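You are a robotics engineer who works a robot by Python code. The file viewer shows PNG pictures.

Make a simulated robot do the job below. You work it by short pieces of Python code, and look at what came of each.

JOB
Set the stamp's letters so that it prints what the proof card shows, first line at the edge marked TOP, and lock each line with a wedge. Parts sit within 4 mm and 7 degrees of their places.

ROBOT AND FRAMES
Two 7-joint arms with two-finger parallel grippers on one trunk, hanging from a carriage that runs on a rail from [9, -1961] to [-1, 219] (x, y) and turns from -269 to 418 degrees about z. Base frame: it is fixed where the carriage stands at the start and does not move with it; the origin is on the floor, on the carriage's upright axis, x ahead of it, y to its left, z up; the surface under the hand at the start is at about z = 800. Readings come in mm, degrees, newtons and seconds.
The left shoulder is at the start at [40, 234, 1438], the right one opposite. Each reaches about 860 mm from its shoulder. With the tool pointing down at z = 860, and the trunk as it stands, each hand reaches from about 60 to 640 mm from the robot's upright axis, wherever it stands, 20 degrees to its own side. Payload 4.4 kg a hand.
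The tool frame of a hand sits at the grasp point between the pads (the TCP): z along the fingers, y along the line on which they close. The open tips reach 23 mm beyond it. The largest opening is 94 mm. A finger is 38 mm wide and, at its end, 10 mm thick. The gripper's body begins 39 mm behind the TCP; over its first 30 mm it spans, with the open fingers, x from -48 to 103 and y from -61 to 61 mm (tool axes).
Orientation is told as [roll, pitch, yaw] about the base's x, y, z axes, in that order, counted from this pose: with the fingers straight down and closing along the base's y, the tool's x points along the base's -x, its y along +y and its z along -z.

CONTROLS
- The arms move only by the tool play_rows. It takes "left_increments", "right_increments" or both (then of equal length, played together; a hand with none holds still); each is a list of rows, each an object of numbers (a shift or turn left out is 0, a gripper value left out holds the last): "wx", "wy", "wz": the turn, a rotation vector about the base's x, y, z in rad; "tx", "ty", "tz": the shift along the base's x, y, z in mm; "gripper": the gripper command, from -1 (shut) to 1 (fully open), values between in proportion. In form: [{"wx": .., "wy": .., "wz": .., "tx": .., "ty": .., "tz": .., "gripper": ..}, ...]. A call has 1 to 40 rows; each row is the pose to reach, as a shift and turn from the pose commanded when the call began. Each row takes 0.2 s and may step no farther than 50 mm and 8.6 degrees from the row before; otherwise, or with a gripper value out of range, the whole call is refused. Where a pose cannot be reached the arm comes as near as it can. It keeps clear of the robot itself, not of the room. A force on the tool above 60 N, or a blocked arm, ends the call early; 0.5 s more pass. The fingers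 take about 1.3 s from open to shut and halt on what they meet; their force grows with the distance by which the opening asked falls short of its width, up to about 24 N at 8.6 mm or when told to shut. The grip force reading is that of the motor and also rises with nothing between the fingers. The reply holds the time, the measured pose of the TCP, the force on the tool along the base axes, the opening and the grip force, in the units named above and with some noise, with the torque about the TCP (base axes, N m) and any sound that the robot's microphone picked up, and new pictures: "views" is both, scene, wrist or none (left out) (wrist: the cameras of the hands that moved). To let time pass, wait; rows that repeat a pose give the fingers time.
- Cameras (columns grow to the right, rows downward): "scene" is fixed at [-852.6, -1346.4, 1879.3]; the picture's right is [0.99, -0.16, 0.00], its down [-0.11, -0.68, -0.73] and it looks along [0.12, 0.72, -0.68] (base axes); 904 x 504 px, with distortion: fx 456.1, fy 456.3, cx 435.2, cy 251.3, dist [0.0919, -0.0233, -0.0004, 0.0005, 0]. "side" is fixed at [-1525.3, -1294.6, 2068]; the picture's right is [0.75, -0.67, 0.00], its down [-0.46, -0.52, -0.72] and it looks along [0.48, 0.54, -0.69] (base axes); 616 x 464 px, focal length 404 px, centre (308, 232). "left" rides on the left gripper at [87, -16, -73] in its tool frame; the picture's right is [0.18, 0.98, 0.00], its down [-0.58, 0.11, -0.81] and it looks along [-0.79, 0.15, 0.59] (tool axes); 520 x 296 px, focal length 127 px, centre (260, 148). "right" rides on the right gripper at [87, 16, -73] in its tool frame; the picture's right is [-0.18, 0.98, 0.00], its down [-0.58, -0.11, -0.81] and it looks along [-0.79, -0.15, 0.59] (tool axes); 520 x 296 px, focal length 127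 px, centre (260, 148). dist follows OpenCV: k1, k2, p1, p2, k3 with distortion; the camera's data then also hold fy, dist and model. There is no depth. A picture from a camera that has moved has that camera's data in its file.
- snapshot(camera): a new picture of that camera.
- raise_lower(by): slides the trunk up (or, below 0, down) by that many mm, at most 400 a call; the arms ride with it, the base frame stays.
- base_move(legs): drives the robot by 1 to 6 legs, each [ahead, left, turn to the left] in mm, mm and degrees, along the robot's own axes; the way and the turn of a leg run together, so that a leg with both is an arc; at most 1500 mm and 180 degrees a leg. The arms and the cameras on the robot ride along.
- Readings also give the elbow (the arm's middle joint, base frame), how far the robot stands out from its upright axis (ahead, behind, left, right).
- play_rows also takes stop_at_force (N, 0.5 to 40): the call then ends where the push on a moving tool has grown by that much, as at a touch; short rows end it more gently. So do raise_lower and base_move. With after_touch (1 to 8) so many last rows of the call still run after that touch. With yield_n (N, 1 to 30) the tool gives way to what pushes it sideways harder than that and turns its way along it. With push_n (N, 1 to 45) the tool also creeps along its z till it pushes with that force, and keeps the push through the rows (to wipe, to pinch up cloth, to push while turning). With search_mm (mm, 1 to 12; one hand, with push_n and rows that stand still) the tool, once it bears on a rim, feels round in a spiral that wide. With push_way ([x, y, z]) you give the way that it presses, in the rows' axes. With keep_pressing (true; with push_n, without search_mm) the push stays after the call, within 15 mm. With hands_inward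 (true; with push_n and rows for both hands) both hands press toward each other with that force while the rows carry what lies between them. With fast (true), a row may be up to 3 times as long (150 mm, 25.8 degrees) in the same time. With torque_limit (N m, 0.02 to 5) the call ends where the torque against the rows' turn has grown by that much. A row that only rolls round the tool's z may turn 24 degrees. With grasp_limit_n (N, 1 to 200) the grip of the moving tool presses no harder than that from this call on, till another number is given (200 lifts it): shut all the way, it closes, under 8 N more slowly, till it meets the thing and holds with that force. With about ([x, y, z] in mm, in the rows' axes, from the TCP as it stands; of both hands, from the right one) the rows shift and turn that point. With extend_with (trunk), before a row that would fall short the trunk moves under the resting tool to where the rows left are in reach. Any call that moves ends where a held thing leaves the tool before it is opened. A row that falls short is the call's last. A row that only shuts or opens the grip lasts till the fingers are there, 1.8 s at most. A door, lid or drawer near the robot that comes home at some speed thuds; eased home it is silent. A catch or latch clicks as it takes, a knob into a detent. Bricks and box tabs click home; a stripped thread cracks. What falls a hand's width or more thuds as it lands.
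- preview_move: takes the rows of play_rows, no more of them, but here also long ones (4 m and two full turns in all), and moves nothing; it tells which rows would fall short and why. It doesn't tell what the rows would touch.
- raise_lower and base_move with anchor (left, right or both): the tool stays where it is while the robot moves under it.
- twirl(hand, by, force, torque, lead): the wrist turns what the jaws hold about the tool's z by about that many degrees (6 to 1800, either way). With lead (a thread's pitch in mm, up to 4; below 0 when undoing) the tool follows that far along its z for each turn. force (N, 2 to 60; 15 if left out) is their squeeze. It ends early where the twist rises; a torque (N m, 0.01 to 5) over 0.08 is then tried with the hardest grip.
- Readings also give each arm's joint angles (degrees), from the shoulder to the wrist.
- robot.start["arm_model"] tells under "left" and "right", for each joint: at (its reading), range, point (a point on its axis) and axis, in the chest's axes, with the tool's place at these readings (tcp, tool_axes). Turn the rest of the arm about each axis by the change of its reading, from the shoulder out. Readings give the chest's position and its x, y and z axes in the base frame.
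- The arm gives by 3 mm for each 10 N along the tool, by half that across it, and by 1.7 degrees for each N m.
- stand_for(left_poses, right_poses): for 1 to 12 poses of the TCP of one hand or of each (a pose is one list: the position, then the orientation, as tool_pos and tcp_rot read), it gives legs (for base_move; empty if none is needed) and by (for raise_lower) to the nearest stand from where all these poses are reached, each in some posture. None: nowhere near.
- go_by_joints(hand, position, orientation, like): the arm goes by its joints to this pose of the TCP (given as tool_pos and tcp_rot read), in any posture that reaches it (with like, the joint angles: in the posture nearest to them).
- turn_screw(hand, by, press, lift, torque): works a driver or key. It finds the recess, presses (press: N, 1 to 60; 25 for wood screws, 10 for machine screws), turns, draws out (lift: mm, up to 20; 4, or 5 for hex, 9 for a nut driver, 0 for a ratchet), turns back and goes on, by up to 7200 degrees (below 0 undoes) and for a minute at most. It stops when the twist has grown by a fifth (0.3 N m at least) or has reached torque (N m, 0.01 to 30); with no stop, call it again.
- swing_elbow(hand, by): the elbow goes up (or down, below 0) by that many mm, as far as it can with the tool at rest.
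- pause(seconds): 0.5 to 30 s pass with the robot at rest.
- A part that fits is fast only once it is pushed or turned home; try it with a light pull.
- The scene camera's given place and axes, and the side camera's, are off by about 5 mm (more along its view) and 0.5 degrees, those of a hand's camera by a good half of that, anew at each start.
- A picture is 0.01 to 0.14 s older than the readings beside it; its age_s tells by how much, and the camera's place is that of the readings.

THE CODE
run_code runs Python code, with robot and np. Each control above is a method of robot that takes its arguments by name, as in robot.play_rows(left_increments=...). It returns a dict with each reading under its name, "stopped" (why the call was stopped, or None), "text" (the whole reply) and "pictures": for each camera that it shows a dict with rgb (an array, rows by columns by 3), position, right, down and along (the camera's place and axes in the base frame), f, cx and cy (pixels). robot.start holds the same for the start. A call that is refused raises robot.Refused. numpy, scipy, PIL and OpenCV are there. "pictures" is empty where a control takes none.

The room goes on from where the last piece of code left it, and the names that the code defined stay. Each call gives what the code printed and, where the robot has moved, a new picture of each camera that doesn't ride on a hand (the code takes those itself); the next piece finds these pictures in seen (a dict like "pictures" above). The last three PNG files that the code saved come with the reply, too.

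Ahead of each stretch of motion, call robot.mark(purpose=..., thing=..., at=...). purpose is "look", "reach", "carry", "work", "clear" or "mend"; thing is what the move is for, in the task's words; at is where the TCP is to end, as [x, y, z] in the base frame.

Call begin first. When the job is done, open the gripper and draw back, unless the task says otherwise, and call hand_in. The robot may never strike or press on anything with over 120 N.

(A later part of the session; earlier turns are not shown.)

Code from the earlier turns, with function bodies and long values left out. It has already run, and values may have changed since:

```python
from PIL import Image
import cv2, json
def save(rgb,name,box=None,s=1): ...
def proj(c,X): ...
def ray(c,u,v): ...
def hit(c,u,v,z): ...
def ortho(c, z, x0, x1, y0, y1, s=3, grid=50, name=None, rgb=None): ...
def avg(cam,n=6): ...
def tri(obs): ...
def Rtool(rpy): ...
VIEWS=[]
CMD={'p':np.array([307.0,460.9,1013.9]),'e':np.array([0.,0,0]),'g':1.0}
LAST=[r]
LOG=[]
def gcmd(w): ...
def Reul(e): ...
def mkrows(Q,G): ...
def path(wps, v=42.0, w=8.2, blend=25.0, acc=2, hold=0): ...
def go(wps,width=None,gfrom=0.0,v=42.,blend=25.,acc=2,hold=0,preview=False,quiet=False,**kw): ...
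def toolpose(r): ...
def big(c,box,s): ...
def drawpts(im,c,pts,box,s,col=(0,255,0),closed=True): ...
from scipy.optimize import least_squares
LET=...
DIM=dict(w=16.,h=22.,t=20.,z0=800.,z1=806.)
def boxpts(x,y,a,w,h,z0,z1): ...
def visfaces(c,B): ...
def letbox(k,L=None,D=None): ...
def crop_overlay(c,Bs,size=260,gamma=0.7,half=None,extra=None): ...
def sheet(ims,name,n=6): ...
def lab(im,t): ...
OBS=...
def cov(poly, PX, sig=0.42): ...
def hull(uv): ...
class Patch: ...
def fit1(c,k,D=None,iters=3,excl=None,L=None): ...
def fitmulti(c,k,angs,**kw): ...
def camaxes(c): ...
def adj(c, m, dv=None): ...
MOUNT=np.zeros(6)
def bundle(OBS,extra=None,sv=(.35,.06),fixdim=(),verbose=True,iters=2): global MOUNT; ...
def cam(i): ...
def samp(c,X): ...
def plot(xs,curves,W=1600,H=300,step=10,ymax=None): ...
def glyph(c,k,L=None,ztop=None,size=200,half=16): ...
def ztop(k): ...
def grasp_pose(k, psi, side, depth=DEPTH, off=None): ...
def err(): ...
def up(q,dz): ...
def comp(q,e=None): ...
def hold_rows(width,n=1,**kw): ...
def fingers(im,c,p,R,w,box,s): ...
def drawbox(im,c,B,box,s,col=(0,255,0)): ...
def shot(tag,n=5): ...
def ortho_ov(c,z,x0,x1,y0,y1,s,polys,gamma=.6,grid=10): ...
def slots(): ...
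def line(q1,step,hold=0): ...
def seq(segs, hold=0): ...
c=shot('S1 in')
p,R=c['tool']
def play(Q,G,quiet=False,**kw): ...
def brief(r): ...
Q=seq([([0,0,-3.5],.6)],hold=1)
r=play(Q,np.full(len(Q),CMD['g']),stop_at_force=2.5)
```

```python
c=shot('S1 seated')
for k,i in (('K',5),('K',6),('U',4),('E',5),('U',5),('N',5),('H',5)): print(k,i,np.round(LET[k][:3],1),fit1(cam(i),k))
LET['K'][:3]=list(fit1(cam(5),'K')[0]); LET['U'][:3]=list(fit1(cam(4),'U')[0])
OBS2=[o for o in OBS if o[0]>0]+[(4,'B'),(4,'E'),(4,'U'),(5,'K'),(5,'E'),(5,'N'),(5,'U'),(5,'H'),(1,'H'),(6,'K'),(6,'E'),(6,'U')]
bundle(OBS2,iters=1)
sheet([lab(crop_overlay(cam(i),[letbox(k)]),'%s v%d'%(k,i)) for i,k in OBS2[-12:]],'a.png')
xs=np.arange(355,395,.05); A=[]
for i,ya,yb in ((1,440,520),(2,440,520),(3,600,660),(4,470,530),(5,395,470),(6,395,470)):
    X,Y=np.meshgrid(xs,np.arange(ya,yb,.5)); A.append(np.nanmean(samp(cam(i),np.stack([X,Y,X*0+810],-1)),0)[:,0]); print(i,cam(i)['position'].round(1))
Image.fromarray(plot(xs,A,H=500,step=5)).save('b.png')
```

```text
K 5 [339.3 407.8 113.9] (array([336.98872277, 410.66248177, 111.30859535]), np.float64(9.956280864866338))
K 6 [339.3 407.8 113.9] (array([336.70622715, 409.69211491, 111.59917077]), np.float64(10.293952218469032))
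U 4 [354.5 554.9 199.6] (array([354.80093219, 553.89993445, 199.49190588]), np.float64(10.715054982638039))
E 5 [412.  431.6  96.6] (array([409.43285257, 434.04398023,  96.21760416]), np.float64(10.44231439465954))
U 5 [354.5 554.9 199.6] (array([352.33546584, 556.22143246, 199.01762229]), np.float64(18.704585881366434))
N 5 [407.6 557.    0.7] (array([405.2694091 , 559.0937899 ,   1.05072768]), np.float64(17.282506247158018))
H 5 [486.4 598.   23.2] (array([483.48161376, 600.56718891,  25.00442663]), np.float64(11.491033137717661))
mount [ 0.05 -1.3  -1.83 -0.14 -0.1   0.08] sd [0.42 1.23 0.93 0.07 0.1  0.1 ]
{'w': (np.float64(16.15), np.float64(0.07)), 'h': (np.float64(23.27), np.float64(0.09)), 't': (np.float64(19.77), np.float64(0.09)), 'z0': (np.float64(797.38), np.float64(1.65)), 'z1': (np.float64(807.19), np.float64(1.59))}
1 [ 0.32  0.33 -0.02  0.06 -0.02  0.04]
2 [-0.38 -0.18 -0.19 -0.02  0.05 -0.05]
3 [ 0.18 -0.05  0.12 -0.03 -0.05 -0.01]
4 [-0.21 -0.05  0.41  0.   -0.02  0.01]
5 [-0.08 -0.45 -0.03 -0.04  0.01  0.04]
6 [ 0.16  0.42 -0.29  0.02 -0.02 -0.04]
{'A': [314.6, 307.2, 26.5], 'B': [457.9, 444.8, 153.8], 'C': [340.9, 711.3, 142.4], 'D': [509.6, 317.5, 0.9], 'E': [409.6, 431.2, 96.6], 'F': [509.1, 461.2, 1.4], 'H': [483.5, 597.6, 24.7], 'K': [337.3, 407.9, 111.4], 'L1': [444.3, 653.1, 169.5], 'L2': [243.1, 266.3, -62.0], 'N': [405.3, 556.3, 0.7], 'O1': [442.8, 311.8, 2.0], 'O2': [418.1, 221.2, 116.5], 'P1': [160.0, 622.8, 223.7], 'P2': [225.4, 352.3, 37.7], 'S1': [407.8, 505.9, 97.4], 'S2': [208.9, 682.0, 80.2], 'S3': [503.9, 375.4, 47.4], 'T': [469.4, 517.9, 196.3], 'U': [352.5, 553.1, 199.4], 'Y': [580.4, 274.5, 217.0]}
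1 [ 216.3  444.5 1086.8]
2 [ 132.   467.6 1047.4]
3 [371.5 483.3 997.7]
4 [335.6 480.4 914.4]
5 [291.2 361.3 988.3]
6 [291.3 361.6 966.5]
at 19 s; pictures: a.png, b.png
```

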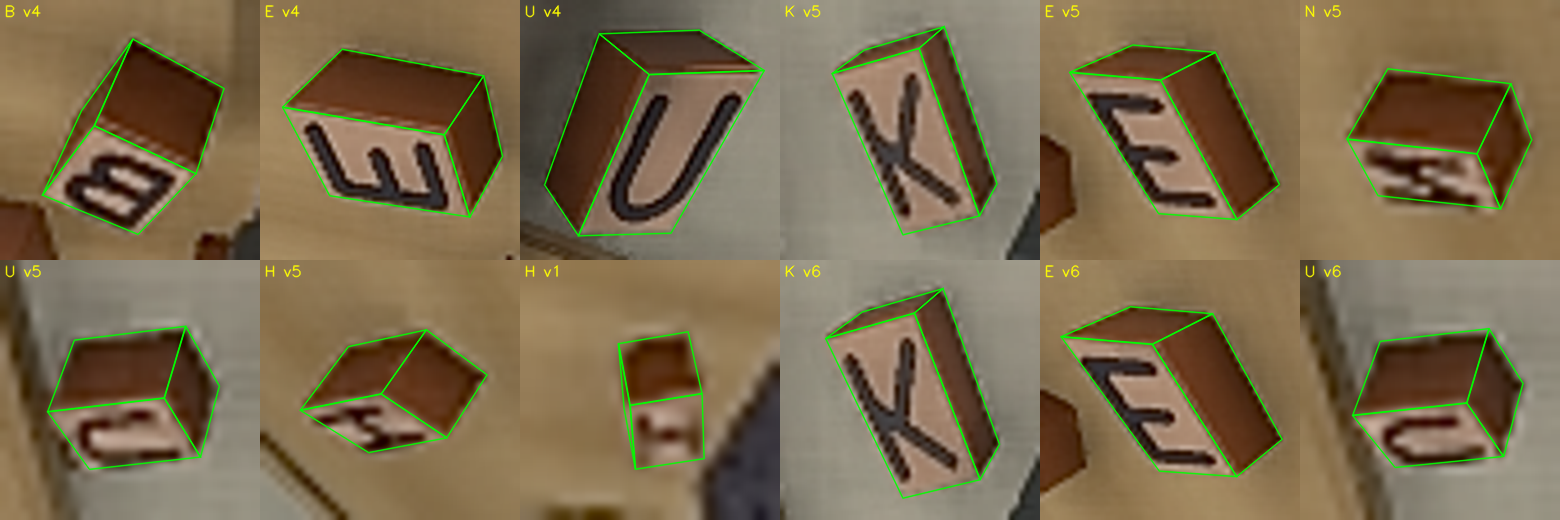

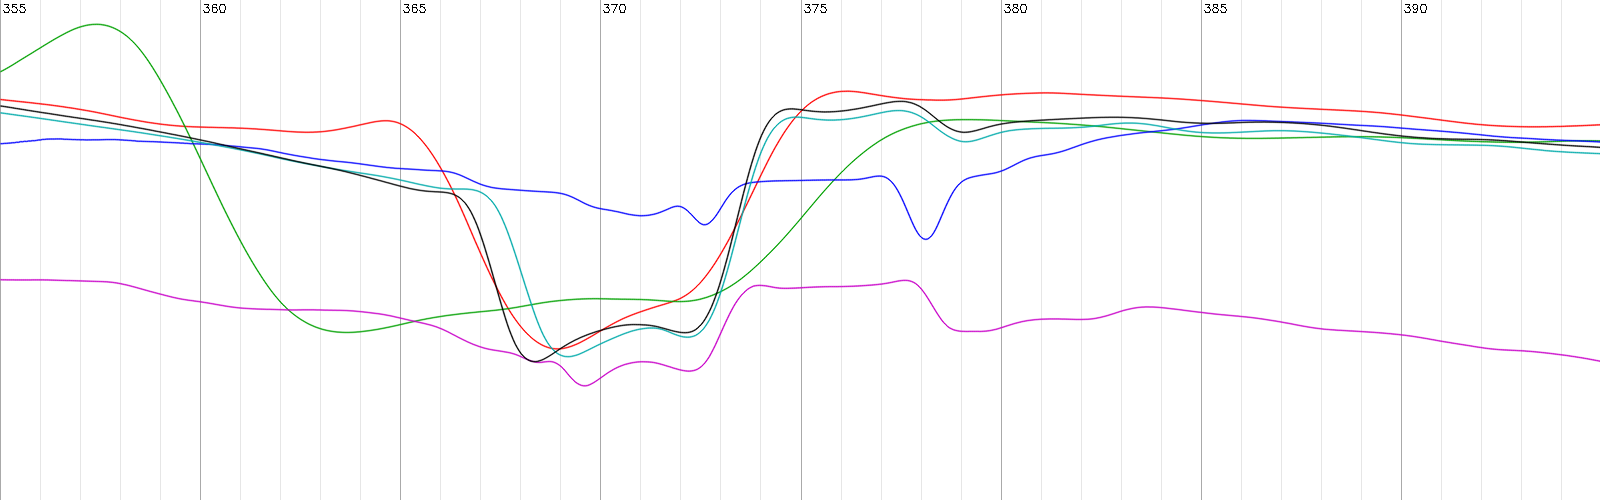

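```python
# camera axes in the tool frame (mean over views) with the fitted rotation
As=[]
for i in (5,6,7,4):
    p,R=VIEWS[i]['tool']; As.append(R.T@camaxes(adj(VIEWS[i],MOUNT)))
At=np.mean(As,0); u,_,vt=np.linalg.svd(At); At=u@vt; print(At.T.round(4))
def toolcam(i,pos):
    d=dict(VIEWS[i]); d['position']=np.array(pos,float); d['right'],d['down'],d['along']=At.T; return d
tc0=np.array([87.6,-16,-73.2])
A=[];Bc=[]; ys=np.arange(-60,60,.05)
for i in (0,1,2,3,4):
    c=toolcam(i,tc0)
    X,Y=np.meshgrid(np.arange(-14,14,.5),ys); A.append(samp(c,np.stack([X,Y,X*0+23],-1)).mean(1)[:,0])
    Zt,Y=np.meshgrid(np.arange(-4,18,.5),ys); Bc.append(samp(c,np.stack([Zt*0-19,Y,Zt],-1)).mean(1)[:,0])
def edgepos(t,cu,lo,hi,sg=0):
    g=np.gradient(cu,t); m=(t>lo)&(t<hi); gg=np.abs(g) if sg==0 else np.maximum(g*sg,0); gg=np.where(m,gg,0); j=np.nanargmax(gg)
    w=np.where((gg>0.5*gg[j])&(np.abs(t-t[j])<1.5),gg-0.5*gg[j],0); return float((w*t).sum()/w.sum()),float(gg[j])
for i,a,b in zip((0,1,2,3,4),A,Bc):
    h=47 if i<4 else 19
    print(i,'bottom',[round(edgepos(ys,a,s*h-3,s*h+3,-s)[0],2) for s in (-1,1)],'far',[round(edgepos(ys,b,s*h-3,s*h+3,-s)[0],2) for s in (-1,1)])
Image.fromarray(np.vstack([plot(ys,A),plot(ys,Bc)])).save('a.png')
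# near faces of the fingers on the plane x=19
def planeview(c,fn,a0,a1,b0,b1,s,gamma=.6,grid=5):
    a=a0+(np.arange(int((a1-a0)*s))+.5)/s; b=b0+(np.arange(int((b1-b0)*s))+.5)/s; Aa,Bb=np.meshgrid(a,b)
    uv=proj(c,fn(Aa,Bb)).astype(np.float32); im=cv2.remap(c['rgb'].astype(np.float32),uv[...,0]-.5,uv[...,1]-.5,cv2.INTER_CUBIC)
    im=(255*(np.clip(im,0,255)/255)**gamma).astype(np.uint8).copy()
    for x in np.arange(np.ceil(a0/grid)*grid,a1,grid):
        cv2.putText(im,'%g'%x,(int((x-a0)*s)-8,12),0,.38,(0,255,255),1)
        for y in np.arange(np.ceil(b0/grid)*grid,b1,grid): cv2.drawMarker(im,(int((x-a0)*s),int((y-b0)*s)),(0,255,255),cv2.MARKER_CROSS,5,1)
    for y in np.arange(np.ceil(b0/grid)*grid,b1,grid): cv2.putText(im,'%g'%y,(0,int((y-b0)*s)+4),0,.38,(0,255,255),1)
    return im
Image.fromarray(np.hstack([planeview(toolcam(i,tc0),lambda a,b:np.stack([a*0+19,a,b],-1),-45,45,-60,45,8.5) for i in (4,5)])).save('b.png')
```

```text
[[ 1.832e-01  9.831e-01  4.000e-04]
 [-5.791e-01  1.082e-01 -8.081e-01]
 [-7.944e-01  1.478e-01  5.891e-01]]
0 bottom [-46.84, 45.82] far [-47.44, 46.72]
1 bottom [-46.83, 45.81] far [-47.46, 46.75]
2 bottom [-46.98, 45.82] far [-47.45, 46.75]
3 bottom [-46.82, 45.84] far [-47.42, 46.77]
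4 bottom [-19.04, 16.28] far [-19.3, 19.14]
at 19 s; pictures: a.png, b.png
```

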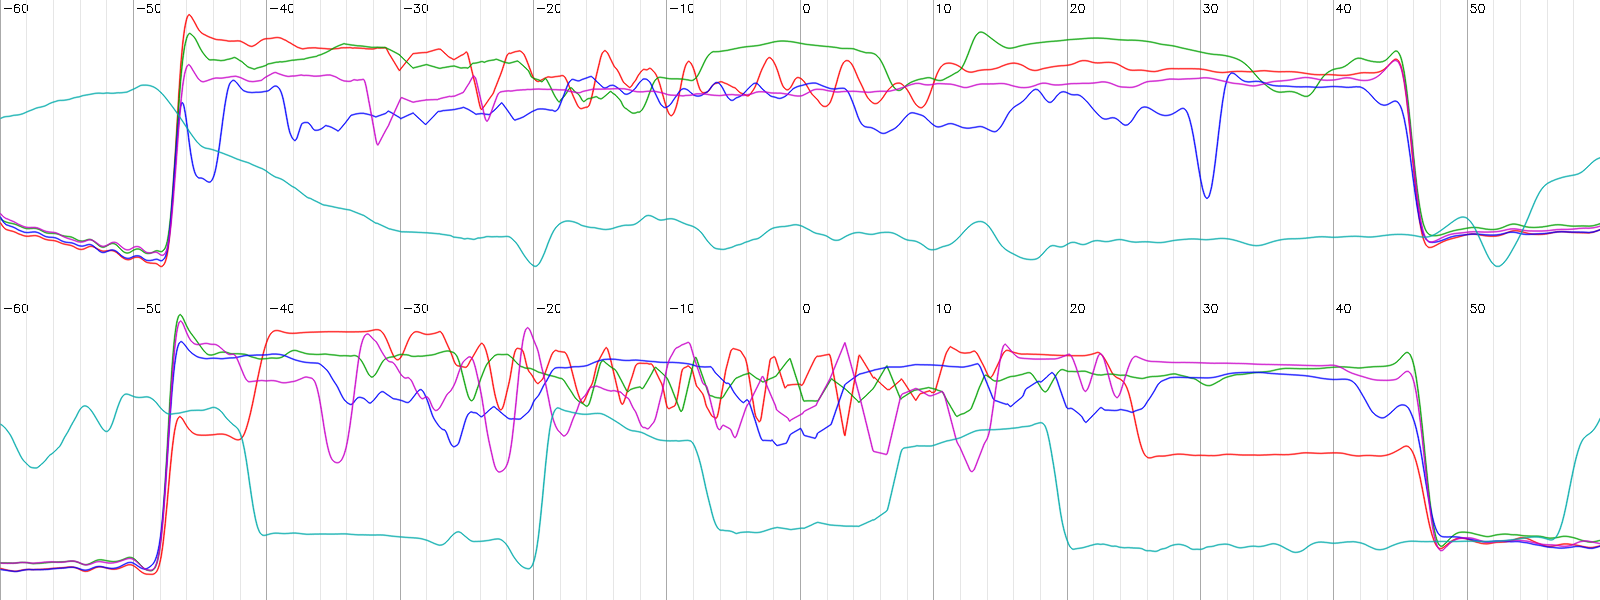

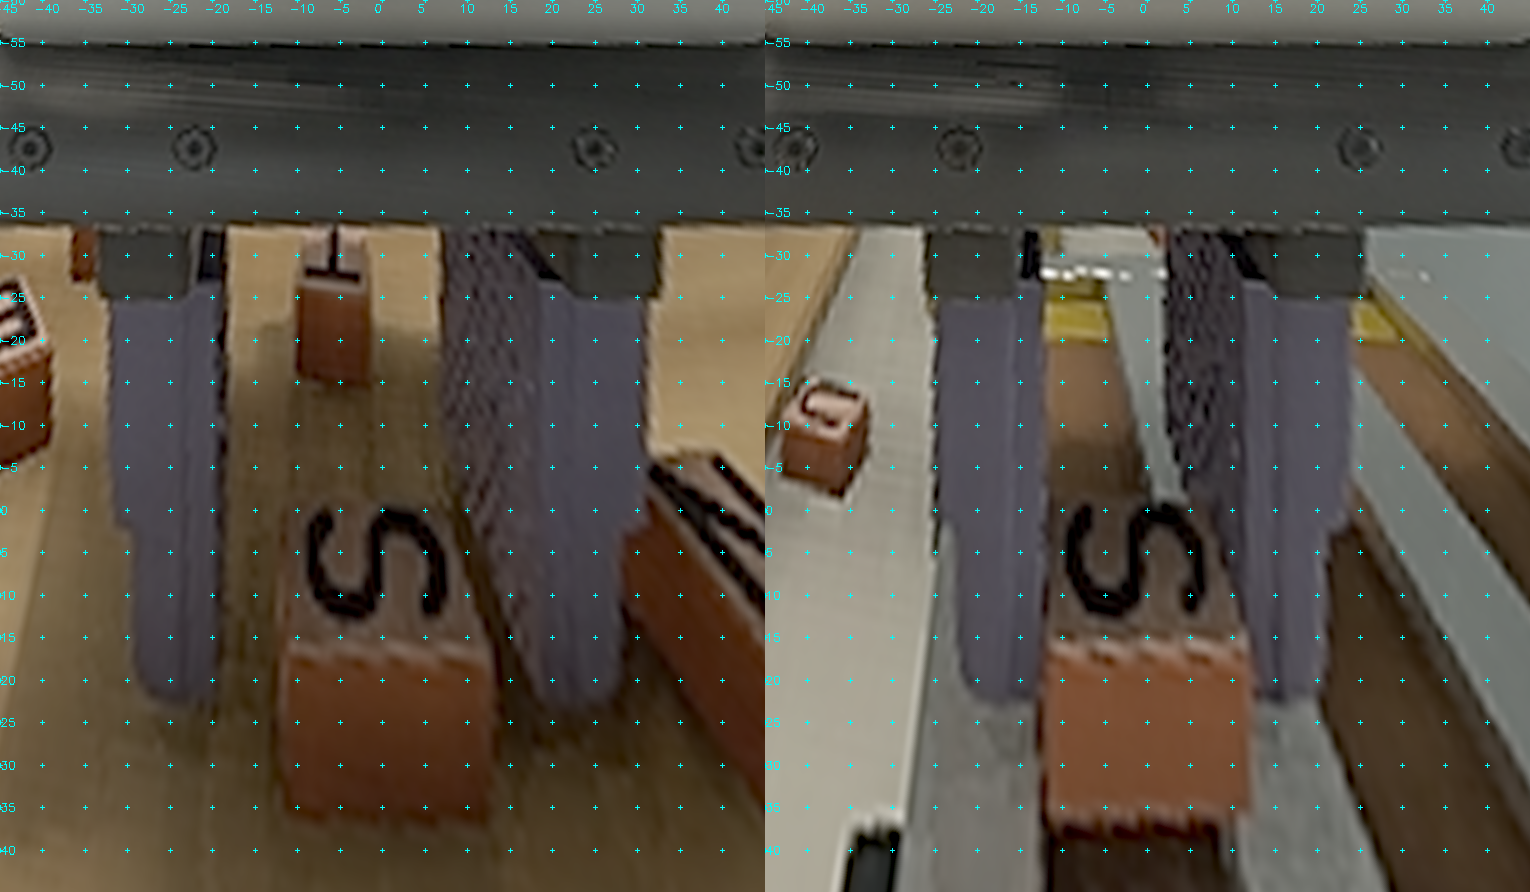

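```python
MOUNT[:3]+=At.T@np.array([0,0,-1.8]); DIM['z0']+=1.8; DIM['z1']+=1.8
TC_REP=np.array([87.6,-16,-73.2]); TC=TC_REP+At@MOUNT[:3]; TC[1]=-15.7; print('TC',TC,DIM)
CMD['p']=CMD['p']-np.array([.9,.3,.8])
def truetool(c):
    R=camaxes(adj(c,MOUNT))@At.T; return c['position']-R@TC_REP, R
HM=dict(cx=233.5,cy=483.5,yaw=0.,pitch=41.4,hw=12.3,hl=57.5,z=870.2,ox=70.6,oy=67.5)
def h2w(P,H=None):
    H=H or HM; P=np.asarray(P,float); a=np.radians(H['yaw']); c_,s_=np.cos(a),np.sin(a)
    return np.stack([H['cx']+c_*P[...,0]-s_*P[...,1],H['cy']+s_*P[...,0]+c_*P[...,1],H['z']+P[...,2]],-1)
def w2h(P,H=None):
    H=H or HM; P=np.asarray(P,float); a=np.radians(H['yaw']); c_,s_=np.cos(a),np.sin(a); x=P[...,0]-H['cx']; y=P[...,1]-H['cy']
    return np.stack([c_*x+s_*y,-s_*x+c_*y,P[...,2]-H['z']],-1)
SET={}   # name -> (line 0..2, v along the slot)
def setbox(k):
    ln,v=SET[k][:2]; p=h2w([(1-ln)*HM['pitch'],v,0]); w=13.5 if k[0]=='W' else DIM['w']
    return (p[0],p[1],HM['yaw'],w,DIM['h'],HM['z']-8,HM['z']+12.6)
def gparts(w):
    out=[]
    for s in (-1,1):
        for x,y0,y1,z0,z1 in ((19,0,10.5,2,23),(19,0,13.5,-25,2),(23,2,16,-39,-25)):
            ya,yb=sorted((s*(w/2+y0),s*(w/2+y1))); out.append((-x,x,ya,yb,z0,z1))
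    return out+[(-31,31,-47,47,-57,-39),(-48,48,-50,50,-130,-56)]
def rayhits(o,D,lo,hi):
    with np.errstate(all='ignore'):
        t0=(lo-o)/D; t1=(hi-o)/D
    tn=np.minimum(t0,t1).max(-1); tf=np.maximum(t0,t1).min(-1); return (tn<tf)&(tf>0)&(tn<0.995)
def occluded(c,X,pR,w,held=None,m=1.2):
    p,R=pR; o=R.T@(c['position']-p); D=(X-c['position'])@R; occ=np.zeros(X.shape[:-1],bool)
    for b in gparts(w)+([held] if held else []):
        b=np.array(b); occ|=rayhits(o,D,b[::2]-m,b[1::2]+m)
    for k in SET:
        x,y,a,w_,h,z0,z1=setbox(k); occ|=rayhits(c['position'],X-c['position'],np.array([x-h/2-m,y-w_/2-m,z0]),np.array([x+h/2+m,y+w_/2+m,z1+m]))
    uv=proj(c,X); occ|=(uv[...,0]<3)|(uv[...,0]>517)|(uv[...,1]<3)|(uv[...,1]>293)|(((X-c['position'])@c['along'])<10)
    return occ
def hedges(H=None):
    H=H or HM; E=[]
    for ln in range(3):
        u=(1-ln)*H['pitch']
        for s in (-1,1):
            for v in np.arange(-50,51,10): E.append((('u',ln,s),np.array([u+s*H['hw'],v*H['hl']/57.5,0]),np.array([s,0,0.]),np.array([0,4.5,0])))
            for du in (-5,5): E.append((('v',ln,s),np.array([u+du,s*H['hl'],0]),np.array([0,s,0.]),np.array([4.5,0,0])))
    return E
def meas_edges(c,pR,w,held=None,rng=2.5):
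    out=[]; t=np.arange(-rng-1,rng+1.01,.1); s=np.linspace(-1,1,19)
    for j,(id_,m,n,d) in enumerate(hedges()):
        X=h2w(m+t[:,None,None]*n+s[None,:,None]*d)
        if occluded(c,X[[10,len(t)//2,-11]][:,::6],pR,w,held).any(): continue
        res=np.linalg.norm(proj(c,h2w(m+n))-proj(c,h2w(m))); tv=proj(c,h2w(m+d))-proj(c,h2w(m)); tv/=np.linalg.norm(tv)
        nv=proj(c,h2w(m+n))-proj(c,h2w(m)); res=abs(nv[0]*tv[1]-nv[1]*tv[0])
        if res<.45: continue
        cu=samp(c,X)[...,2].mean(1); e,g=edgepos(t,cu,-rng,rng,+1)
        if g/res<12 or abs(e)>rng-.3: continue
        out.append((j,h2w(m+e*n),res))
    return out
def edge_res(c,M,H):
    E=hedges(H); r=[]
    for j,X,res in M:
        d=X-c['position']; Y=w2h(c['position']+d*(H['z']-c['position'][2])/d[2],H); r.append((Y-E[j][1])@E[j][2]*min(res,1.5))
    return np.array(r)
HELD=(5,23,-12,12,10,34)
for it in range(2):
    Ms={i:meas_edges(cam(i),truetool(VIEWS[i]),VIEWS[i].get('w',94),HELD if i>4 else None,rng=3.5 if it==0 else 2) for i in (0,1,2,5,6)}
    ks=['cx','cy','yaw','pitch','hw','hl','z']
    o=least_squares(lambda x:np.concatenate([edge_res(cam(i),M,{**HM,**dict(zip(ks,x))}) for i,M in Ms.items()]),[HM[k] for k in ks],loss='soft_l1',f_scale=.25)
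    HM.update(zip(ks,map(float,o.x))); print({k:round(v,2) for k,v in HM.items()},{i:len(M) for i,M in Ms.items()},np.sqrt(np.mean(o.fun**2)))
def holder_in_tool(c,held=None,verbose=False):
    # tool pose (x,y,yaw) in the holder-fixed world frame, from the rim's edges in this picture
    p,R=truetool(c); yaw=np.degrees(np.arctan2(-R[1,0],-R[0,0]))
    def mk(x):
        Rr=Rtool([0,0,x[2]]); d=dict(c); pp=np.array([x[0],x[1],p[2]]); d['position']=pp+Rr@TC; d['right'],d['down'],d['along']=(Rr@At).T; return d,pp,Rr
    x=np.array([p[0],p[1],yaw]); x0=x.copy()
    for rng in (2.5,1.5):
        d,pp,Rr=mk(x); M=meas_edges(d,(pp,Rr),c['w'],held,rng); uv=[proj(d,X) for j,X,res in M]
        def f(x):
            d,_,_=mk(x); MM=[(j,hit(d,u[0],u[1],HM['z']),res) for (j,X,res),u in zip(M,uv)]
            return np.r_[edge_res(d,MM,HM),(x-x0)*np.array([.25,.25,1.5])]
        o=least_squares(f,x,loss='soft_l1',f_scale=.25); x=o.x
    E=hedges(); nu=sum(E[j][0][0]=='u' for j,_,_ in M)
    if verbose: print('  tool by holder',x.round(2),'by camera pose',np.round([*p,yaw],2),'edges',nu,len(M)-nu,'rms',np.sqrt(np.mean(o.fun**2)).round(2))
    return np.array([x[0],x[1],p[2],x[2]]),mk(x)[0]
for i in (5,6,7): holder_in_tool(VIEWS[i],HELD,True)
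print(CMD)
```

```text
TC [ 89.81621064 -15.7        -75.03048458] {'w': np.float64(16.153336533921102), 'h': np.float64(23.27049762485118), 't': np.float64(19.77281351439844), 'z0': np.float64(799.1792968382667), 'z1': np.float64(808.994596842568)}
{'cx': 233.37, 'cy': 484.43, 'yaw': 0.1, 'pitch': 41.68, 'hw': 12.54, 'hl': 58.63, 'z': 868.92, 'ox': 70.6, 'oy': 67.5} {0: 32, 1: 39, 2: 67, 5: 31, 6: 22} 0.23590825654568046
{'cx': 233.37, 'cy': 484.44, 'yaw': 0.1, 'pitch': 41.69, 'hw': 12.54, 'hl': 58.63, 'z': 868.91, 'ox': 70.6, 'oy': 67.5} {0: 33, 1: 39, 2: 67, 5: 32, 6: 23} 0.23619185182170305
  tool by holder [275.63 450.81  89.93] by camera pose [275.09 451.64 915.11  89.92] edges 26 6 rms 0.12
  tool by holder [276.   451.11  89.86] by camera pose [274.9  450.99 893.57  89.99] edges 20 4 rms 0.14
  tool by holder [275.27 449.01  89.85] by camera pose [275.34 448.25 893.27  89.77] edges 19 4 rms 0.1
{'p': array([275.1, 448.1, 893.4]), 'e': array([ 0.,  0., 90.]), 'g': np.float64(-1.0)}
at 19 s; pictures: none, as the robot has not moved
```

```python
SET['S1']=(0,-HM['hl']+DIM['w']/2)
robot.mark(purpose='clear',thing='letter S in line 1',at=[275,448,925])
r=hold_rows(30,1)
q0=np.r_[CMD['p'],CMD['e']]
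robot.mark(purpose='reach',thing='letter C for line 1',at=[333,701,833])
r=go([up(q0,38),[290,590,932,0,0,62],[305,662,912,0,0,52.4]],width=40,gfrom=.35,blend=20)
c=shot('to C'); print(len(VIEWS)-1,truetool(c)[0],CMD, r['left_elbow'],r['stands out'])
save(255*(np.clip(c['rgb'],0,255)/255)**.7,'a.png',(100,0,420,170),5)
```

```text
t 19.4 pos [274.3, 448.5, 894.3] rot [-0.1, 0.0, 89.9] F [0.22, 0.15, 0.05] T [0.02, -0.02, 0.01] w 30.2 gf 0.0 
t 21.6 pos [304.0, 662.0, 913.4] rot [-0.1, 0.2, 52.3] F [0.3, -0.7, -0.5] T [0.0, 0.0, 0.0] w 40.3 gf 0.0 
8 [303.31057336 662.62841552 912.81254601] {'p': array([305., 662., 912.]), 'e': array([ 0. ,  0. , 52.4]), 'g': np.float64(-0.14893617021276595)} [-3.7, 568.1, 1134.5] [562.0, 94.0, 713.0, 298.0]
at 22 s; pictures: scene, side, a.png
```

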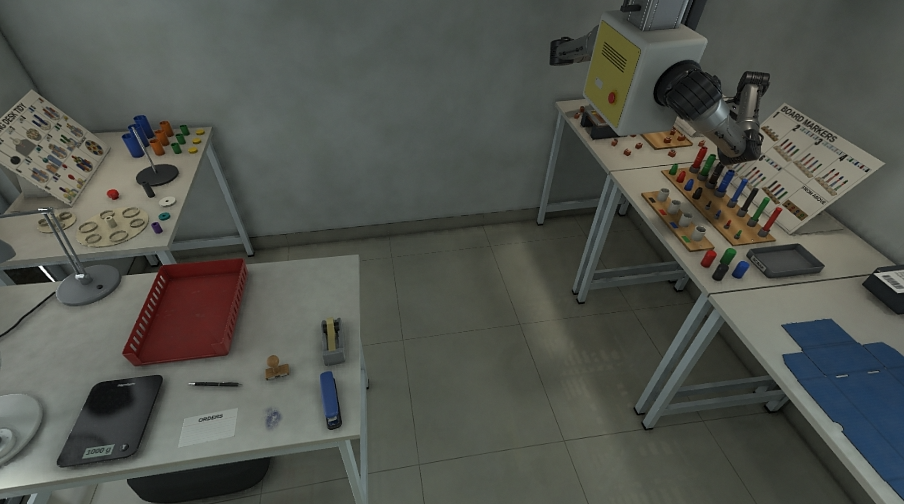

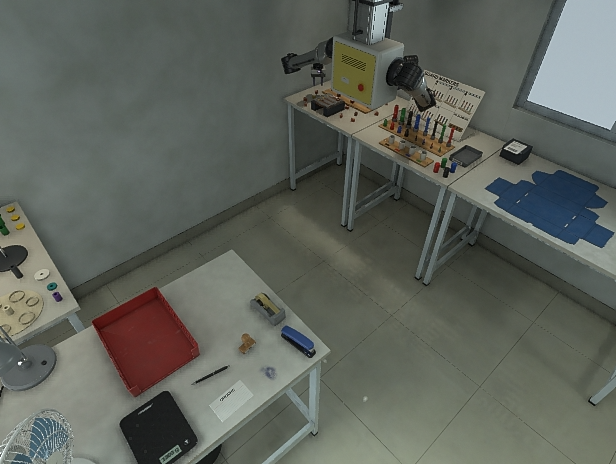

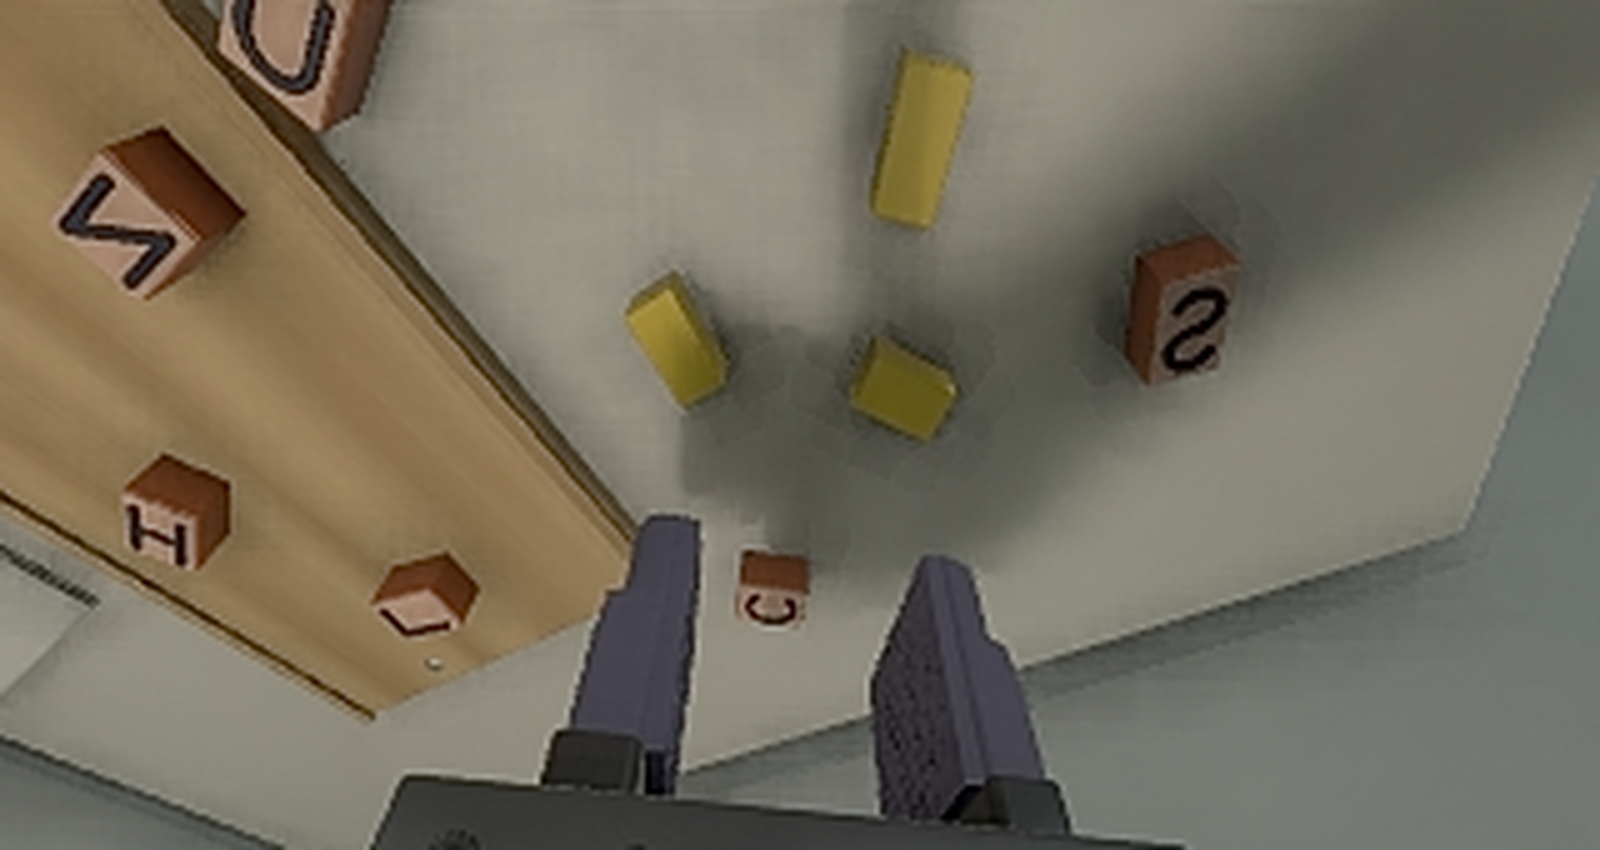

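```python
for k in ('C','S2','H','L1','N'): print(k,np.round(LET[k][:3],1),fit1(cam(8),k))
WED={'W1':[323.5,627,90],'W2':[276.5,665,-50],'W3':[257,620,52]}
WD=dict(w=12.,h=22.,t=16.,wb=11.)
def wbox(l,D=None):
    D=D or WD; B=boxpts(l[0],l[1],l[2],D['w'],D['h'],DIM['z0'],DIM['z0']+D['t']); B[4:]=boxpts(l[0],l[1],l[2],D['wb'],D['h'],DIM['z0'],DIM['z0']+D['t'])[4:]; return B
WOBS=[(8,'W1'),(8,'W2'),(8,'W3'),(1,'W1'),(1,'W2'),(1,'W3'),(2,'W2'),(2,'W3')]
for it in range(3):
    pats=[Patch(cam(i),wbox(WED[k]),margin=3,glyph=False) for i,k in WOBS]; wk=list(WED); cs=[cam(i) for i,k in WOBS]
    def f(x):
        D=dict(zip(('w','h','t','wb'),x[:4])); return np.concatenate([pa.res(c_,wbox(x[4+3*wk.index(k):][:3],D)) for (i,k),pa,c_ in zip(WOBS,pats,cs)])
    o=least_squares(f,np.r_[[WD[k] for k in ('w','h','t','wb')],np.concatenate([WED[k] for k in wk])],loss='soft_l1',f_scale=8,max_nfev=30)
    WD=dict(zip(('w','h','t','wb'),o.x[:4])); WED={k:list(o.x[4+3*j:7+3*j]) for j,k in enumerate(wk)}
print({k:round(v,2) for k,v in WD.items()},{k:np.round(v,1).tolist() for k,v in WED.items()})
def crop(c,B,size=390,gamma=.7): 
    uv=proj(c,B); m=(uv.min(0)+uv.max(0))/2; h=int((uv.max(0)-uv.min(0)).max()/2+5); box=(int(m[0]-h),int(m[1]-h),int(m[0]-h)+2*h,int(m[1]-h)+2*h)
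    return np.array(Image.fromarray((255*(np.clip(c['rgb'],0,255)/255)**gamma).astype(np.uint8)).crop(box).resize((size,size),Image.BICUBIC))
sheet([crop_overlay(cam(i),[wbox(WED[k])],size=390) for i,k in WOBS]+[crop(cam(i),wbox(WED[k])) for i,k in WOBS[:3]+WOBS[6:7]],'a.png',4)
sheet([glyph(cam(8),k,size=300) for k in ('C','S2','H','L1')],'b.png',4)
```

```text
C [340.9 711.3 142.4] (array([339.71477507, 712.19493936, 141.09018669]), np.float64(13.267125166512663))
S2 [208.9 682.   80.2] (array([207.87481371, 681.46912965,  77.3101234 ]), np.float64(6.847368264149332))
H [483.5 597.6  24.7] (array([481.43515728, 598.11849131,  25.99716879]), np.float64(9.297226190557215))
L1 [444.3 653.1 169.5] (array([442.59175114, 653.77425921, 168.28801085]), np.float64(8.827941003054292))
N [405.3 556.3   0.7] (array([403.83898666, 557.19746753,   0.70180415]), np.float64(10.911103292710163))
{'w': np.float64(13.18), 'h': np.float64(23.69), 't': np.float64(15.21), 'wb': np.float64(12.53)} {'W1': [322.5, 630.7, 88.9], 'W2': [276.2, 668.2, -51.2], 'W3': [255.8, 622.5, 54.7]}
at 22 s; pictures: a.png, b.png
```

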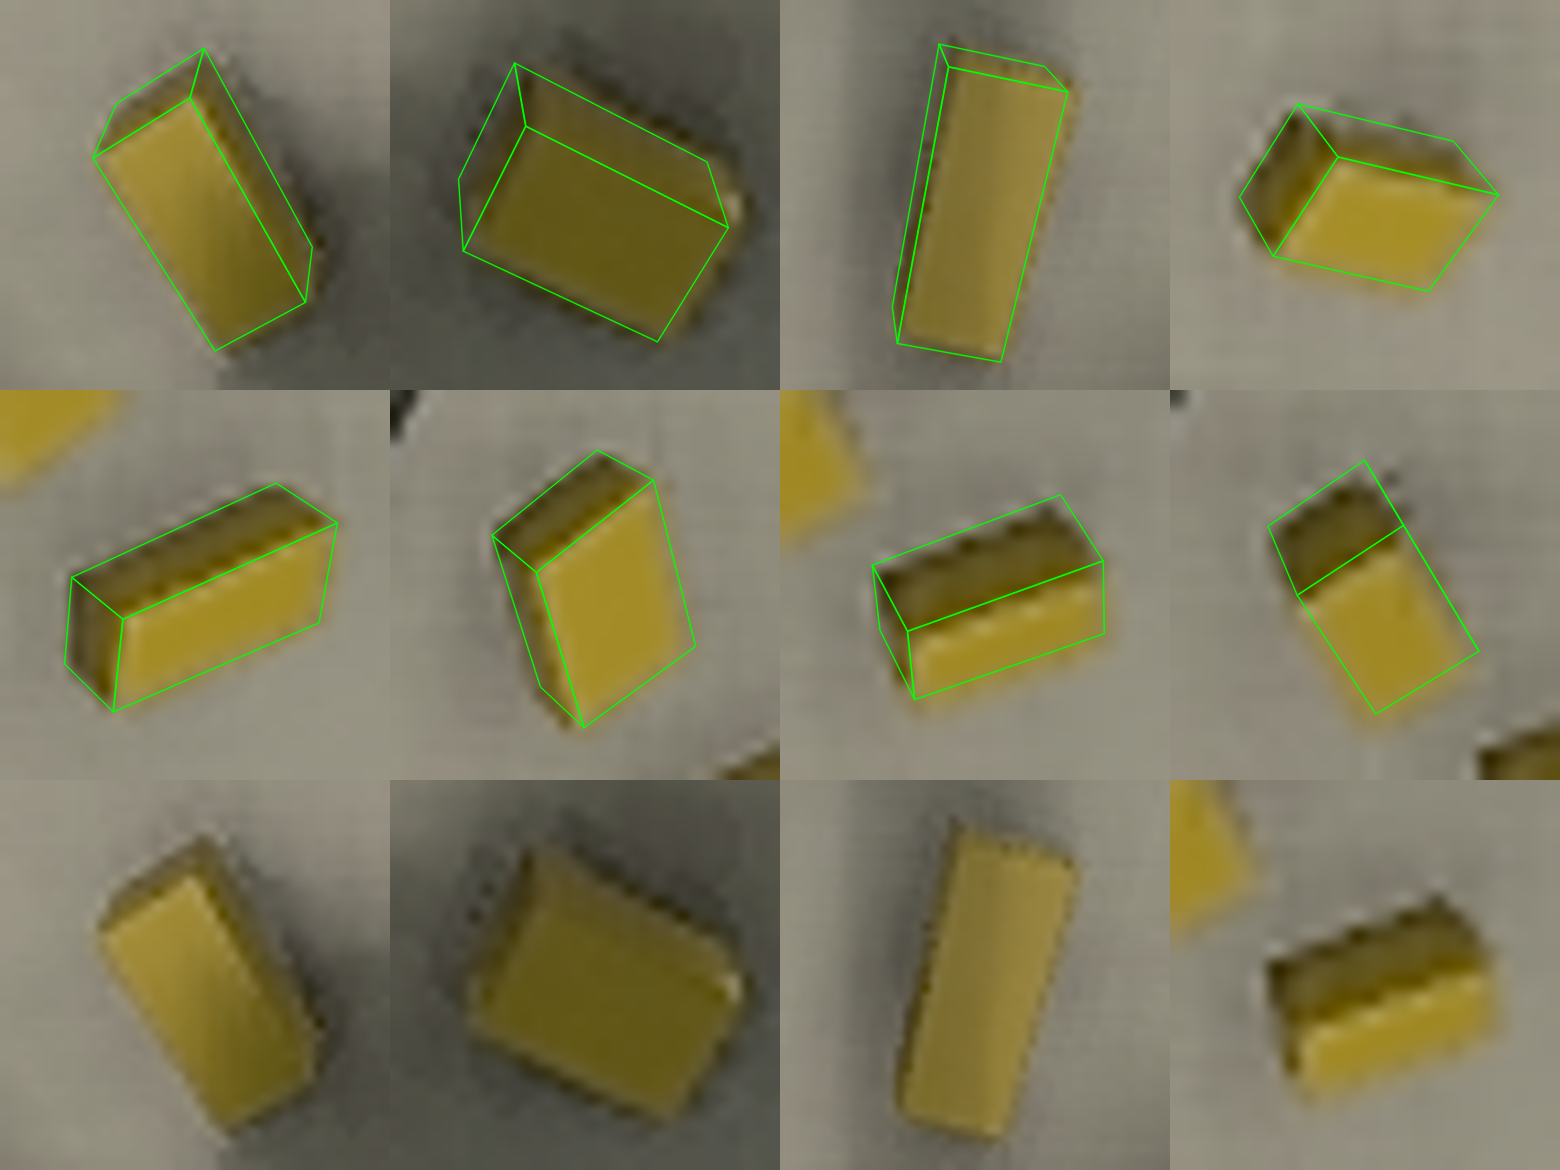

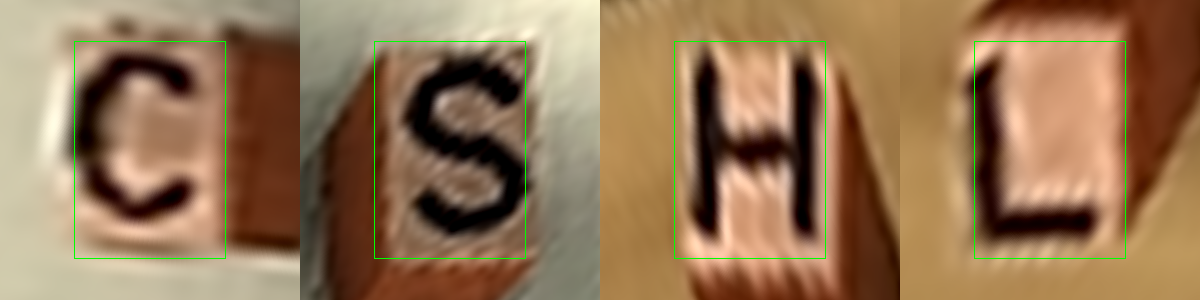

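```python
LET['C'][:3]=[341.2,711.4,141.6]; LET['S2'][:3]=[209.1,681.6,78.8]; LET['H'][:3]=[483.2,597.6,25.3]; LET['L1'][:3]=[444.2,653.2,169]; LET['R'][:3]=[511,412,0]
for k,w in WED.items(): LET[k]=[w[0]+.6,w[1]-.3,w[2],0]
def ztop(k): return (DIM['z1'] if LET[k][3] else DIM['z0'])+(15.6 if k[0]=='W' else DIM['t'])
def rectpts(x0,x1,y0,y1): return np.array([(x0,y0),(x1,y0),(x1,y1),(x0,y1)],float)
def pdist(A,B):
    def sd(P_,Q_):
        best=1e9
        for a,b in zip(Q_,np.roll(Q_,-1,0)):
            t=np.clip((P_-a)@(b-a)/((b-a)@(b-a)),0,1); best=min(best,np.linalg.norm(P_-(a+t[:,None]*(b-a)),axis=1).min())
        return best
    ar,_=cv2.intersectConvexConvex(A.astype(np.float32),B.astype(np.float32))
    return 0. if ar>0 else min(sd(A,B),sd(B,A))
def obstacles(skip=(),full=False):
    O={'tray':(rectpts(373,535,270,695),809.),'lip1':(rectpts(373,378,270,695),811.7),'lip2':(rectpts(526,535,270,695),812.),'cradle':(rectpts(156,313,402,562),863.),'rim':(rectpts(162,305,415,553),869.6),
       'card1':(rectpts(578,620,340,605),850.),'card2':(rectpts(620,730,340,620),1000.),'wall':(rectpts(0,800,818,900),2000.),'pens':(rectpts(330,520,-200,120),920.)}
    if full: O['set']=(rectpts(179,288,425,543),882.5)
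    for k in LET:
        if k not in skip and k not in SET: O[k]=(letbox(k)[:4,:2],ztop(k)+1)
    return O
def clearance(q,w,skip=(),n=3):
    R=Rtool(q[3:]); out=[]
    for j,b in enumerate(gparts(w)+[(60,103,-50,20,-100,-50)]):
        P_=np.array([q[:3]+R@np.array([x,y,b[5]]) for x,y in rectpts(*b[:4])]); zb=P_[:,2].min()
        for nme,(poly,zt) in obstacles(skip,True).items():
            d=pdist(P_[:,:2],poly); dz=zb-zt
            out.append((round(float(np.hypot(d,max(dz,0)) if d>0 else dz),1),nme,['tip','up','blk'][j%3] if j<6 else ['rail','body','cam'][j-6]))
    out.sort(); seen_=set(); res=[]
    for o in out:
        if o[1] not in seen_: res.append(o); seen_.add(o[1])
    return res[:n]
def plan(k,side,flip=0,depth=9.,off=13.2,w=36):
    a=LET[k][2]+flip; psi=(a+90*side+180)%360-180
    return grasp_pose(k,psi,side,depth,off)
PL=[('C',-1,0),('H',-1,0),('O1',-1,0),('O2',-1,180),('L2',-1,0),('S3',-1,0),('U',1,0),('P2',1,0),('P1',1,0),('L1',-1,0),('Y',1,0),('B',-1,0),('A',-1,0),('S2',-1,0),('K',-1,0),('E',-1,0),('T',1,0)]
done=[]
for k,sd_,fl in PL:
    kw={'U':dict(depth=6),'K':dict(depth=6,off=-10)}.get(k,{})
    q=plan(k,sd_,fl,**kw); done.append(k); print(k,q.round(1),clearance(q,36 if k not in 'UK' else 32,done))
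for k in WED:
    for sd_ in (1,-1):
        for fl in (0,180):
            q=plan(k,sd_,fl,depth=6.5,off=14.5); print(k,sd_,fl,q.round(1),clearance(q,34,done+[k]))
```

```text
C [333.  701.1 833.    0.    0.   51.6] [(6.7, 'lip1', 'tip'), (6.8, 'tray', 'tip'), (29.2, 'W1', 'tip')]
H [477.6 609.5 842.8   0.    0.  -64.7] [(10.8, 'tray', 'tip'), (16.5, 'lip2', 'tip'), (24.1, 'L1', 'tip')]
O1 [442.3 325.  842.8   0.    0.  -88. ] [(10.8, 'tray', 'tip'), (26.1, 'D', 'up'), (33.3, 'S3', 'up')]
O2 [ 429.9  227.1  833.     0.     0.  -153.5] [(9.0, 'tray', 'tip'), (34.1, 'lip1', 'tip'), (40.9, 'pens', 'body')]
L2 [ 254.8  272.5  833.     0.     0.  -152. ] [(39.3, 'A', 'tip'), (43.0, 'cradle', 'cam'), (44.2, 'P2', 'up')]
S3 [494.2 384.3 842.8   0.    0.  -42.6] [(-10.0, 'R', 'tip'), (7.8, 'lip2', 'tip'), (10.8, 'tray', 'tip')]
U [356.9 540.7 836.    0.    0.  -70.6] [(1.3, 'lip1', 'tip'), (4.0, 'tray', 'tip'), (5.4, 'rim', 'rail')]
P2 [217.4 362.7 833.    0.    0.  127.7] [(0.3, 'cradle', 'blk'), (2.4, 'rim', 'rail'), (6.5, 'set', 'body')]
P1 [169.2 613.3 833.    0.    0.  -46.3] [(8.0, 'rim', 'rail'), (9.0, 'cradle', 'rail'), (11.6, 'set', 'body')]
L1 [441.7 640.2 842.8   0.    0.   79. ] [(10.8, 'tray', 'tip'), (33.1, 'lip1', 'tip'), (53.3, 'lip2', 'tip')]
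Y [588.3 264.  833.    0.    0.  -53. ] [(20.7, 'lip2', 'tip'), (20.7, 'tray', 'tip'), (21.0, 'card2', 'body')]
B [452.1 433.  842.8   0.    0.   63.8] [(0.1, 'E', 'tip'), (10.8, 'tray', 'tip'), (19.3, 'F', 'tip')]
A [308.7 319.  833.    0.    0.  -63.5] [(4.9, 'set', 'cam'), (13.4, 'rim', 'cam'), (20.0, 'cradle', 'cam')]
S2 [196.2 684.2 833.    0.    0.  -11.2] [(48.0, 'W3', 'tip'), (52.0, 'W2', 'tip'), (68.9, 'cradle', 'body')]
K [346.6 411.5 836.    0.    0.   21.4] [(0.6, 'cradle', 'blk'), (1.3, 'lip1', 'tip'), (4.0, 'tray', 'tip')]
E [396.5 429.7 842.8   0.    0.    6.6] [(8.1, 'lip1', 'tip'), (10.8, 'tray', 'tip'), (11.0, 'set', 'cam')]
T [473.1 505.2 842.8   0.    0.  -73.7] [(10.8, 'tray', 'tip'), (21.7, 'lip2', 'tip'), (23.1, 'F', 'tip')]
W1 1 0 [308.6 630.7 831.3   0.    0.  178.9] [(4.0, 'W2', 'tip'), (22.8, 'cradle', 'rail'), (23.5, 'W3', 'tip')]
W1 1 180 [337.6 630.1 831.3   0.    0.   -1.1] [(15.8, 'lip1', 'tip'), (15.8, 'tray', 'tip'), (22.8, 'cradle', 'rail')]
W1 -1 0 [308.6 630.7 831.3   0.    0.   -1.1] [(4.0, 'W2', 'tip'), (22.8, 'cradle', 'rail'), (23.5, 'W3', 'tip')]
W1 -1 180 [337.6 630.1 831.3   0.    0.  178.9] [(15.8, 'lip1', 'tip'), (15.8, 'tray', 'tip'), (22.8, 'cradle', 'rail')]
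W2 1 0 [288.1 677.  831.3   0.    0.   38.8] [(16.6, 'W1', 'tip'), (21.6, 'cradle', 'cam'), (23.6, 'rim', 'cam')]
W2 1 180 [ 265.5  658.8  831.3    0.     0.  -141.2] [(-7.5, 'W3', 'tip'), (19.1, 'W1', 'tip'), (36.9, 'cradle', 'body')]
W2 -1 0 [ 288.1  677.   831.3    0.     0.  -141.2] [(16.6, 'W1', 'tip'), (26.6, 'W3', 'tip'), (37.5, 'wall', 'cam')]
W2 -1 180 [265.5 658.8 831.3   0.    0.   38.8] [(-7.5, 'W3', 'tip'), (11.9, 'rim', 'cam'), (12.4, 'set', 'cam')]
W3 1 0 [244.6 630.5 831.3   0.    0.  144.7] [(10.7, 'W2', 'tip'), (14.3, 'cradle', 'rail'), (14.4, 'rim', 'cam')]
W3 1 180 [268.3 613.8 831.3   0.    0.  -35.3] [(4.6, 'rim', 'rail'), (5.3, 'set', 'body'), (7.3, 'cradle', 'rail')]
W3 -1 0 [244.6 630.5 831.3   0.    0.  -35.3] [(10.7, 'W2', 'tip'), (14.3, 'cradle', 'rail'), (19.6, 'set', 'body')]
W3 -1 180 [268.3 613.8 831.3   0.    0.  144.7] [(4.6, 'rim', 'rail'), (5.3, 'set', 'body'), (7.3, 'cradle', 'rail')]
at 22 s; pictures: none, as the robot has not moved
```

```python
def cur(): return np.r_[CMD['p'],CMD['e']]
HAND={}
def inhand(c,k,off,depth,show=True):
    # off: letter's centre along tool x (signed). returns the measured value
    d=dict(c); d['position']=TC.copy(); d['right'],d['down'],d['along']=At.T
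    w=13.2 if k[0]=='W' else DIM['w']; t=15.6 if k[0]=='W' else DIM['t']; zt=23-depth
    ts=np.arange(-5,5.01,.05); ys=np.arange(-7.5,8,.25); res={}
    for nm,dx,z in (('bottom',w/2,zt+t),('top',w/2,zt),('far',-w/2,zt)):
        T,Y=np.meshgrid(ts,ys); I=samp(d,np.stack([T+off+dx,Y,T*0+z],-1)).mean(0); res[nm]=I
    I=res['bottom']; ch=(I[:,0]-I[:,1])/(I.sum(1)+10)*500 if k[0]!='W' else (I[:,1]-I[:,2])/(I.sum(1)+10)*500
    eb,gb=edgepos(ts,ch,-3.5,3.5,-1)
    I=res['top']; et,gt=edgepos(ts,I[:,2],-3.5,3.5,-1)
    if show:
        im=planeview(d,lambda a,b:np.stack([a*0+off+w/2,a,b],-1),-25,25,-10,45,8)
        for z in (zt,zt+t): cv2.line(im,(0,int((z+10)*8)),(60,int((z+10)*8)),(0,255,0),1)
        HAND['im']=im
    print('  in hand: bottom edge %.2f (%.0f) top edge %.2f (%.0f)'%(eb,gb,et,gt))
    return eb,et
def close(k,off,depth):
    r=hold_rows(0,1,grasp_limit_n=16); c=shot(k+' grasp'); HAND.update(k=k,off=off,depth=depth,e=inhand(c,k,off,depth)); return r
PITCH=16.9
def nominal(i): return -HM['hl']+0.4+PITCH*(i+.5)
def place_pose(ln,v,psi,off,depth,t=None):
    t=t or DIM['t']; p=h2w([(1-ln)*HM['pitch'],v,0]); R=Rtool([0,0,psi+HM['yaw']])
    q=p-R@np.array([off,0,0]); return np.array([q[0],q[1],FLOOR+t-depth+23,0,0,psi+HM['yaw']])
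FLOOR=861.5
def carry(ln,v,psi,ztr=935,lift=40,hov=24):
    q0=cur(); k=HAND['k']; tgt=place_pose(ln,v,psi,HAND['off'],HAND['depth'],15.6 if k[0]=='W' else None); HAND['tgt']=tgt; HAND['ln']=ln; HAND['v']=v
    robot.mark(purpose='carry',thing=('letter %s'%k[0] if k[0]!='W' else 'wedge')+' to line %d'%(ln+1),at=tgt[:3].round(1).tolist())
    d=np.linalg.norm((tgt-q0)[:2]); near=pdist(q0[:2]+rectpts(-1,1,-1,1),rectpts(156,313,402,562))
    if near<130: a=q0.copy(); a[2]=ztr-5; wps=[a]
    else:
        a=up(q0,lift); b=q0+(tgt-q0)*min(.45,(near-100)/d); b[2]=ztr; wps=[a,b]
    pre=tgt.copy(); pre[2]=ztr
    r=go(wps+[pre,up(tgt,hov)],blend=25)
    c=shot(k+' hover'); return c
def heldbox():
    o=HAND['off']; return (o-8.5,o+8.5,-12,12,23-HAND['depth']-1,23-HAND['depth']+20)
g=plan('C',-1); print(g)
robot.mark(purpose='reach',thing='letter C for line 1',at=g[:3].round(1).tolist())
r=go([up(g,28),g],v=25,blend=15)
r=close('C',-13.2,9.)
c=carry(0,nominal(1)+1.2,-90)
x,d=holder_in_tool(c,heldbox(),True); print(CMD)
im1=HAND['im']; inhand(c,'C',-13.2,9.)
Image.fromarray(np.hstack([im1,HAND['im']])).save('b.png')
save(255*(np.clip(c['rgb'],0,255)/255)**.7,'a.png',(100,0,420,170),5)
Image.fromarray(ortho_ov(d,FLOOR,160,315,420,570,8,[])).save('c.png')
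```

```text
[333.0008493  701.05524636 832.95211035   0.           0.
  51.6       ]
t 23.2 pos [332.8, 699.8, 833.4] rot [0.2, -0.4, 51.8] F [-0.4, 0.3, 0.9] T [0.02, -0.01, -0.02] w 40.3 gf 0.1 
t 24.4 pos [333.0, 700.0, 833.3] rot [0.0, 0.0, 51.5] F [0.04, -0.07, 0.18] T [0.0, -0.02, 0.0] w 23.4 gf 13.8 
  in hand: bottom edge -0.79 (57) top edge 0.37 (8)
t 29.1 pos [274.3, 465.3, 919.8] rot [0.0, -0.2, -90.0] F [0.1, -0.2, 0.4] T [0.04, 0.01, -0.01] w 23.4 gf 13.8 
  tool by holder [275.19 465.38 -89.9 ] by camera pose [275.06 465.88 918.8  -89.92] edges 53 5 rms 0.34
{'p': array([275.0959594 , 466.03552498, 919.27281351]), 'e': array([  0.        ,   0.        , -89.90150019]), 'g': np.float64(-1.0)}
  in hand: bottom edge 2.03 (46) top edge 0.18 (8)
at 29 s; pictures: scene, side, b.png, a.png, c.png
```

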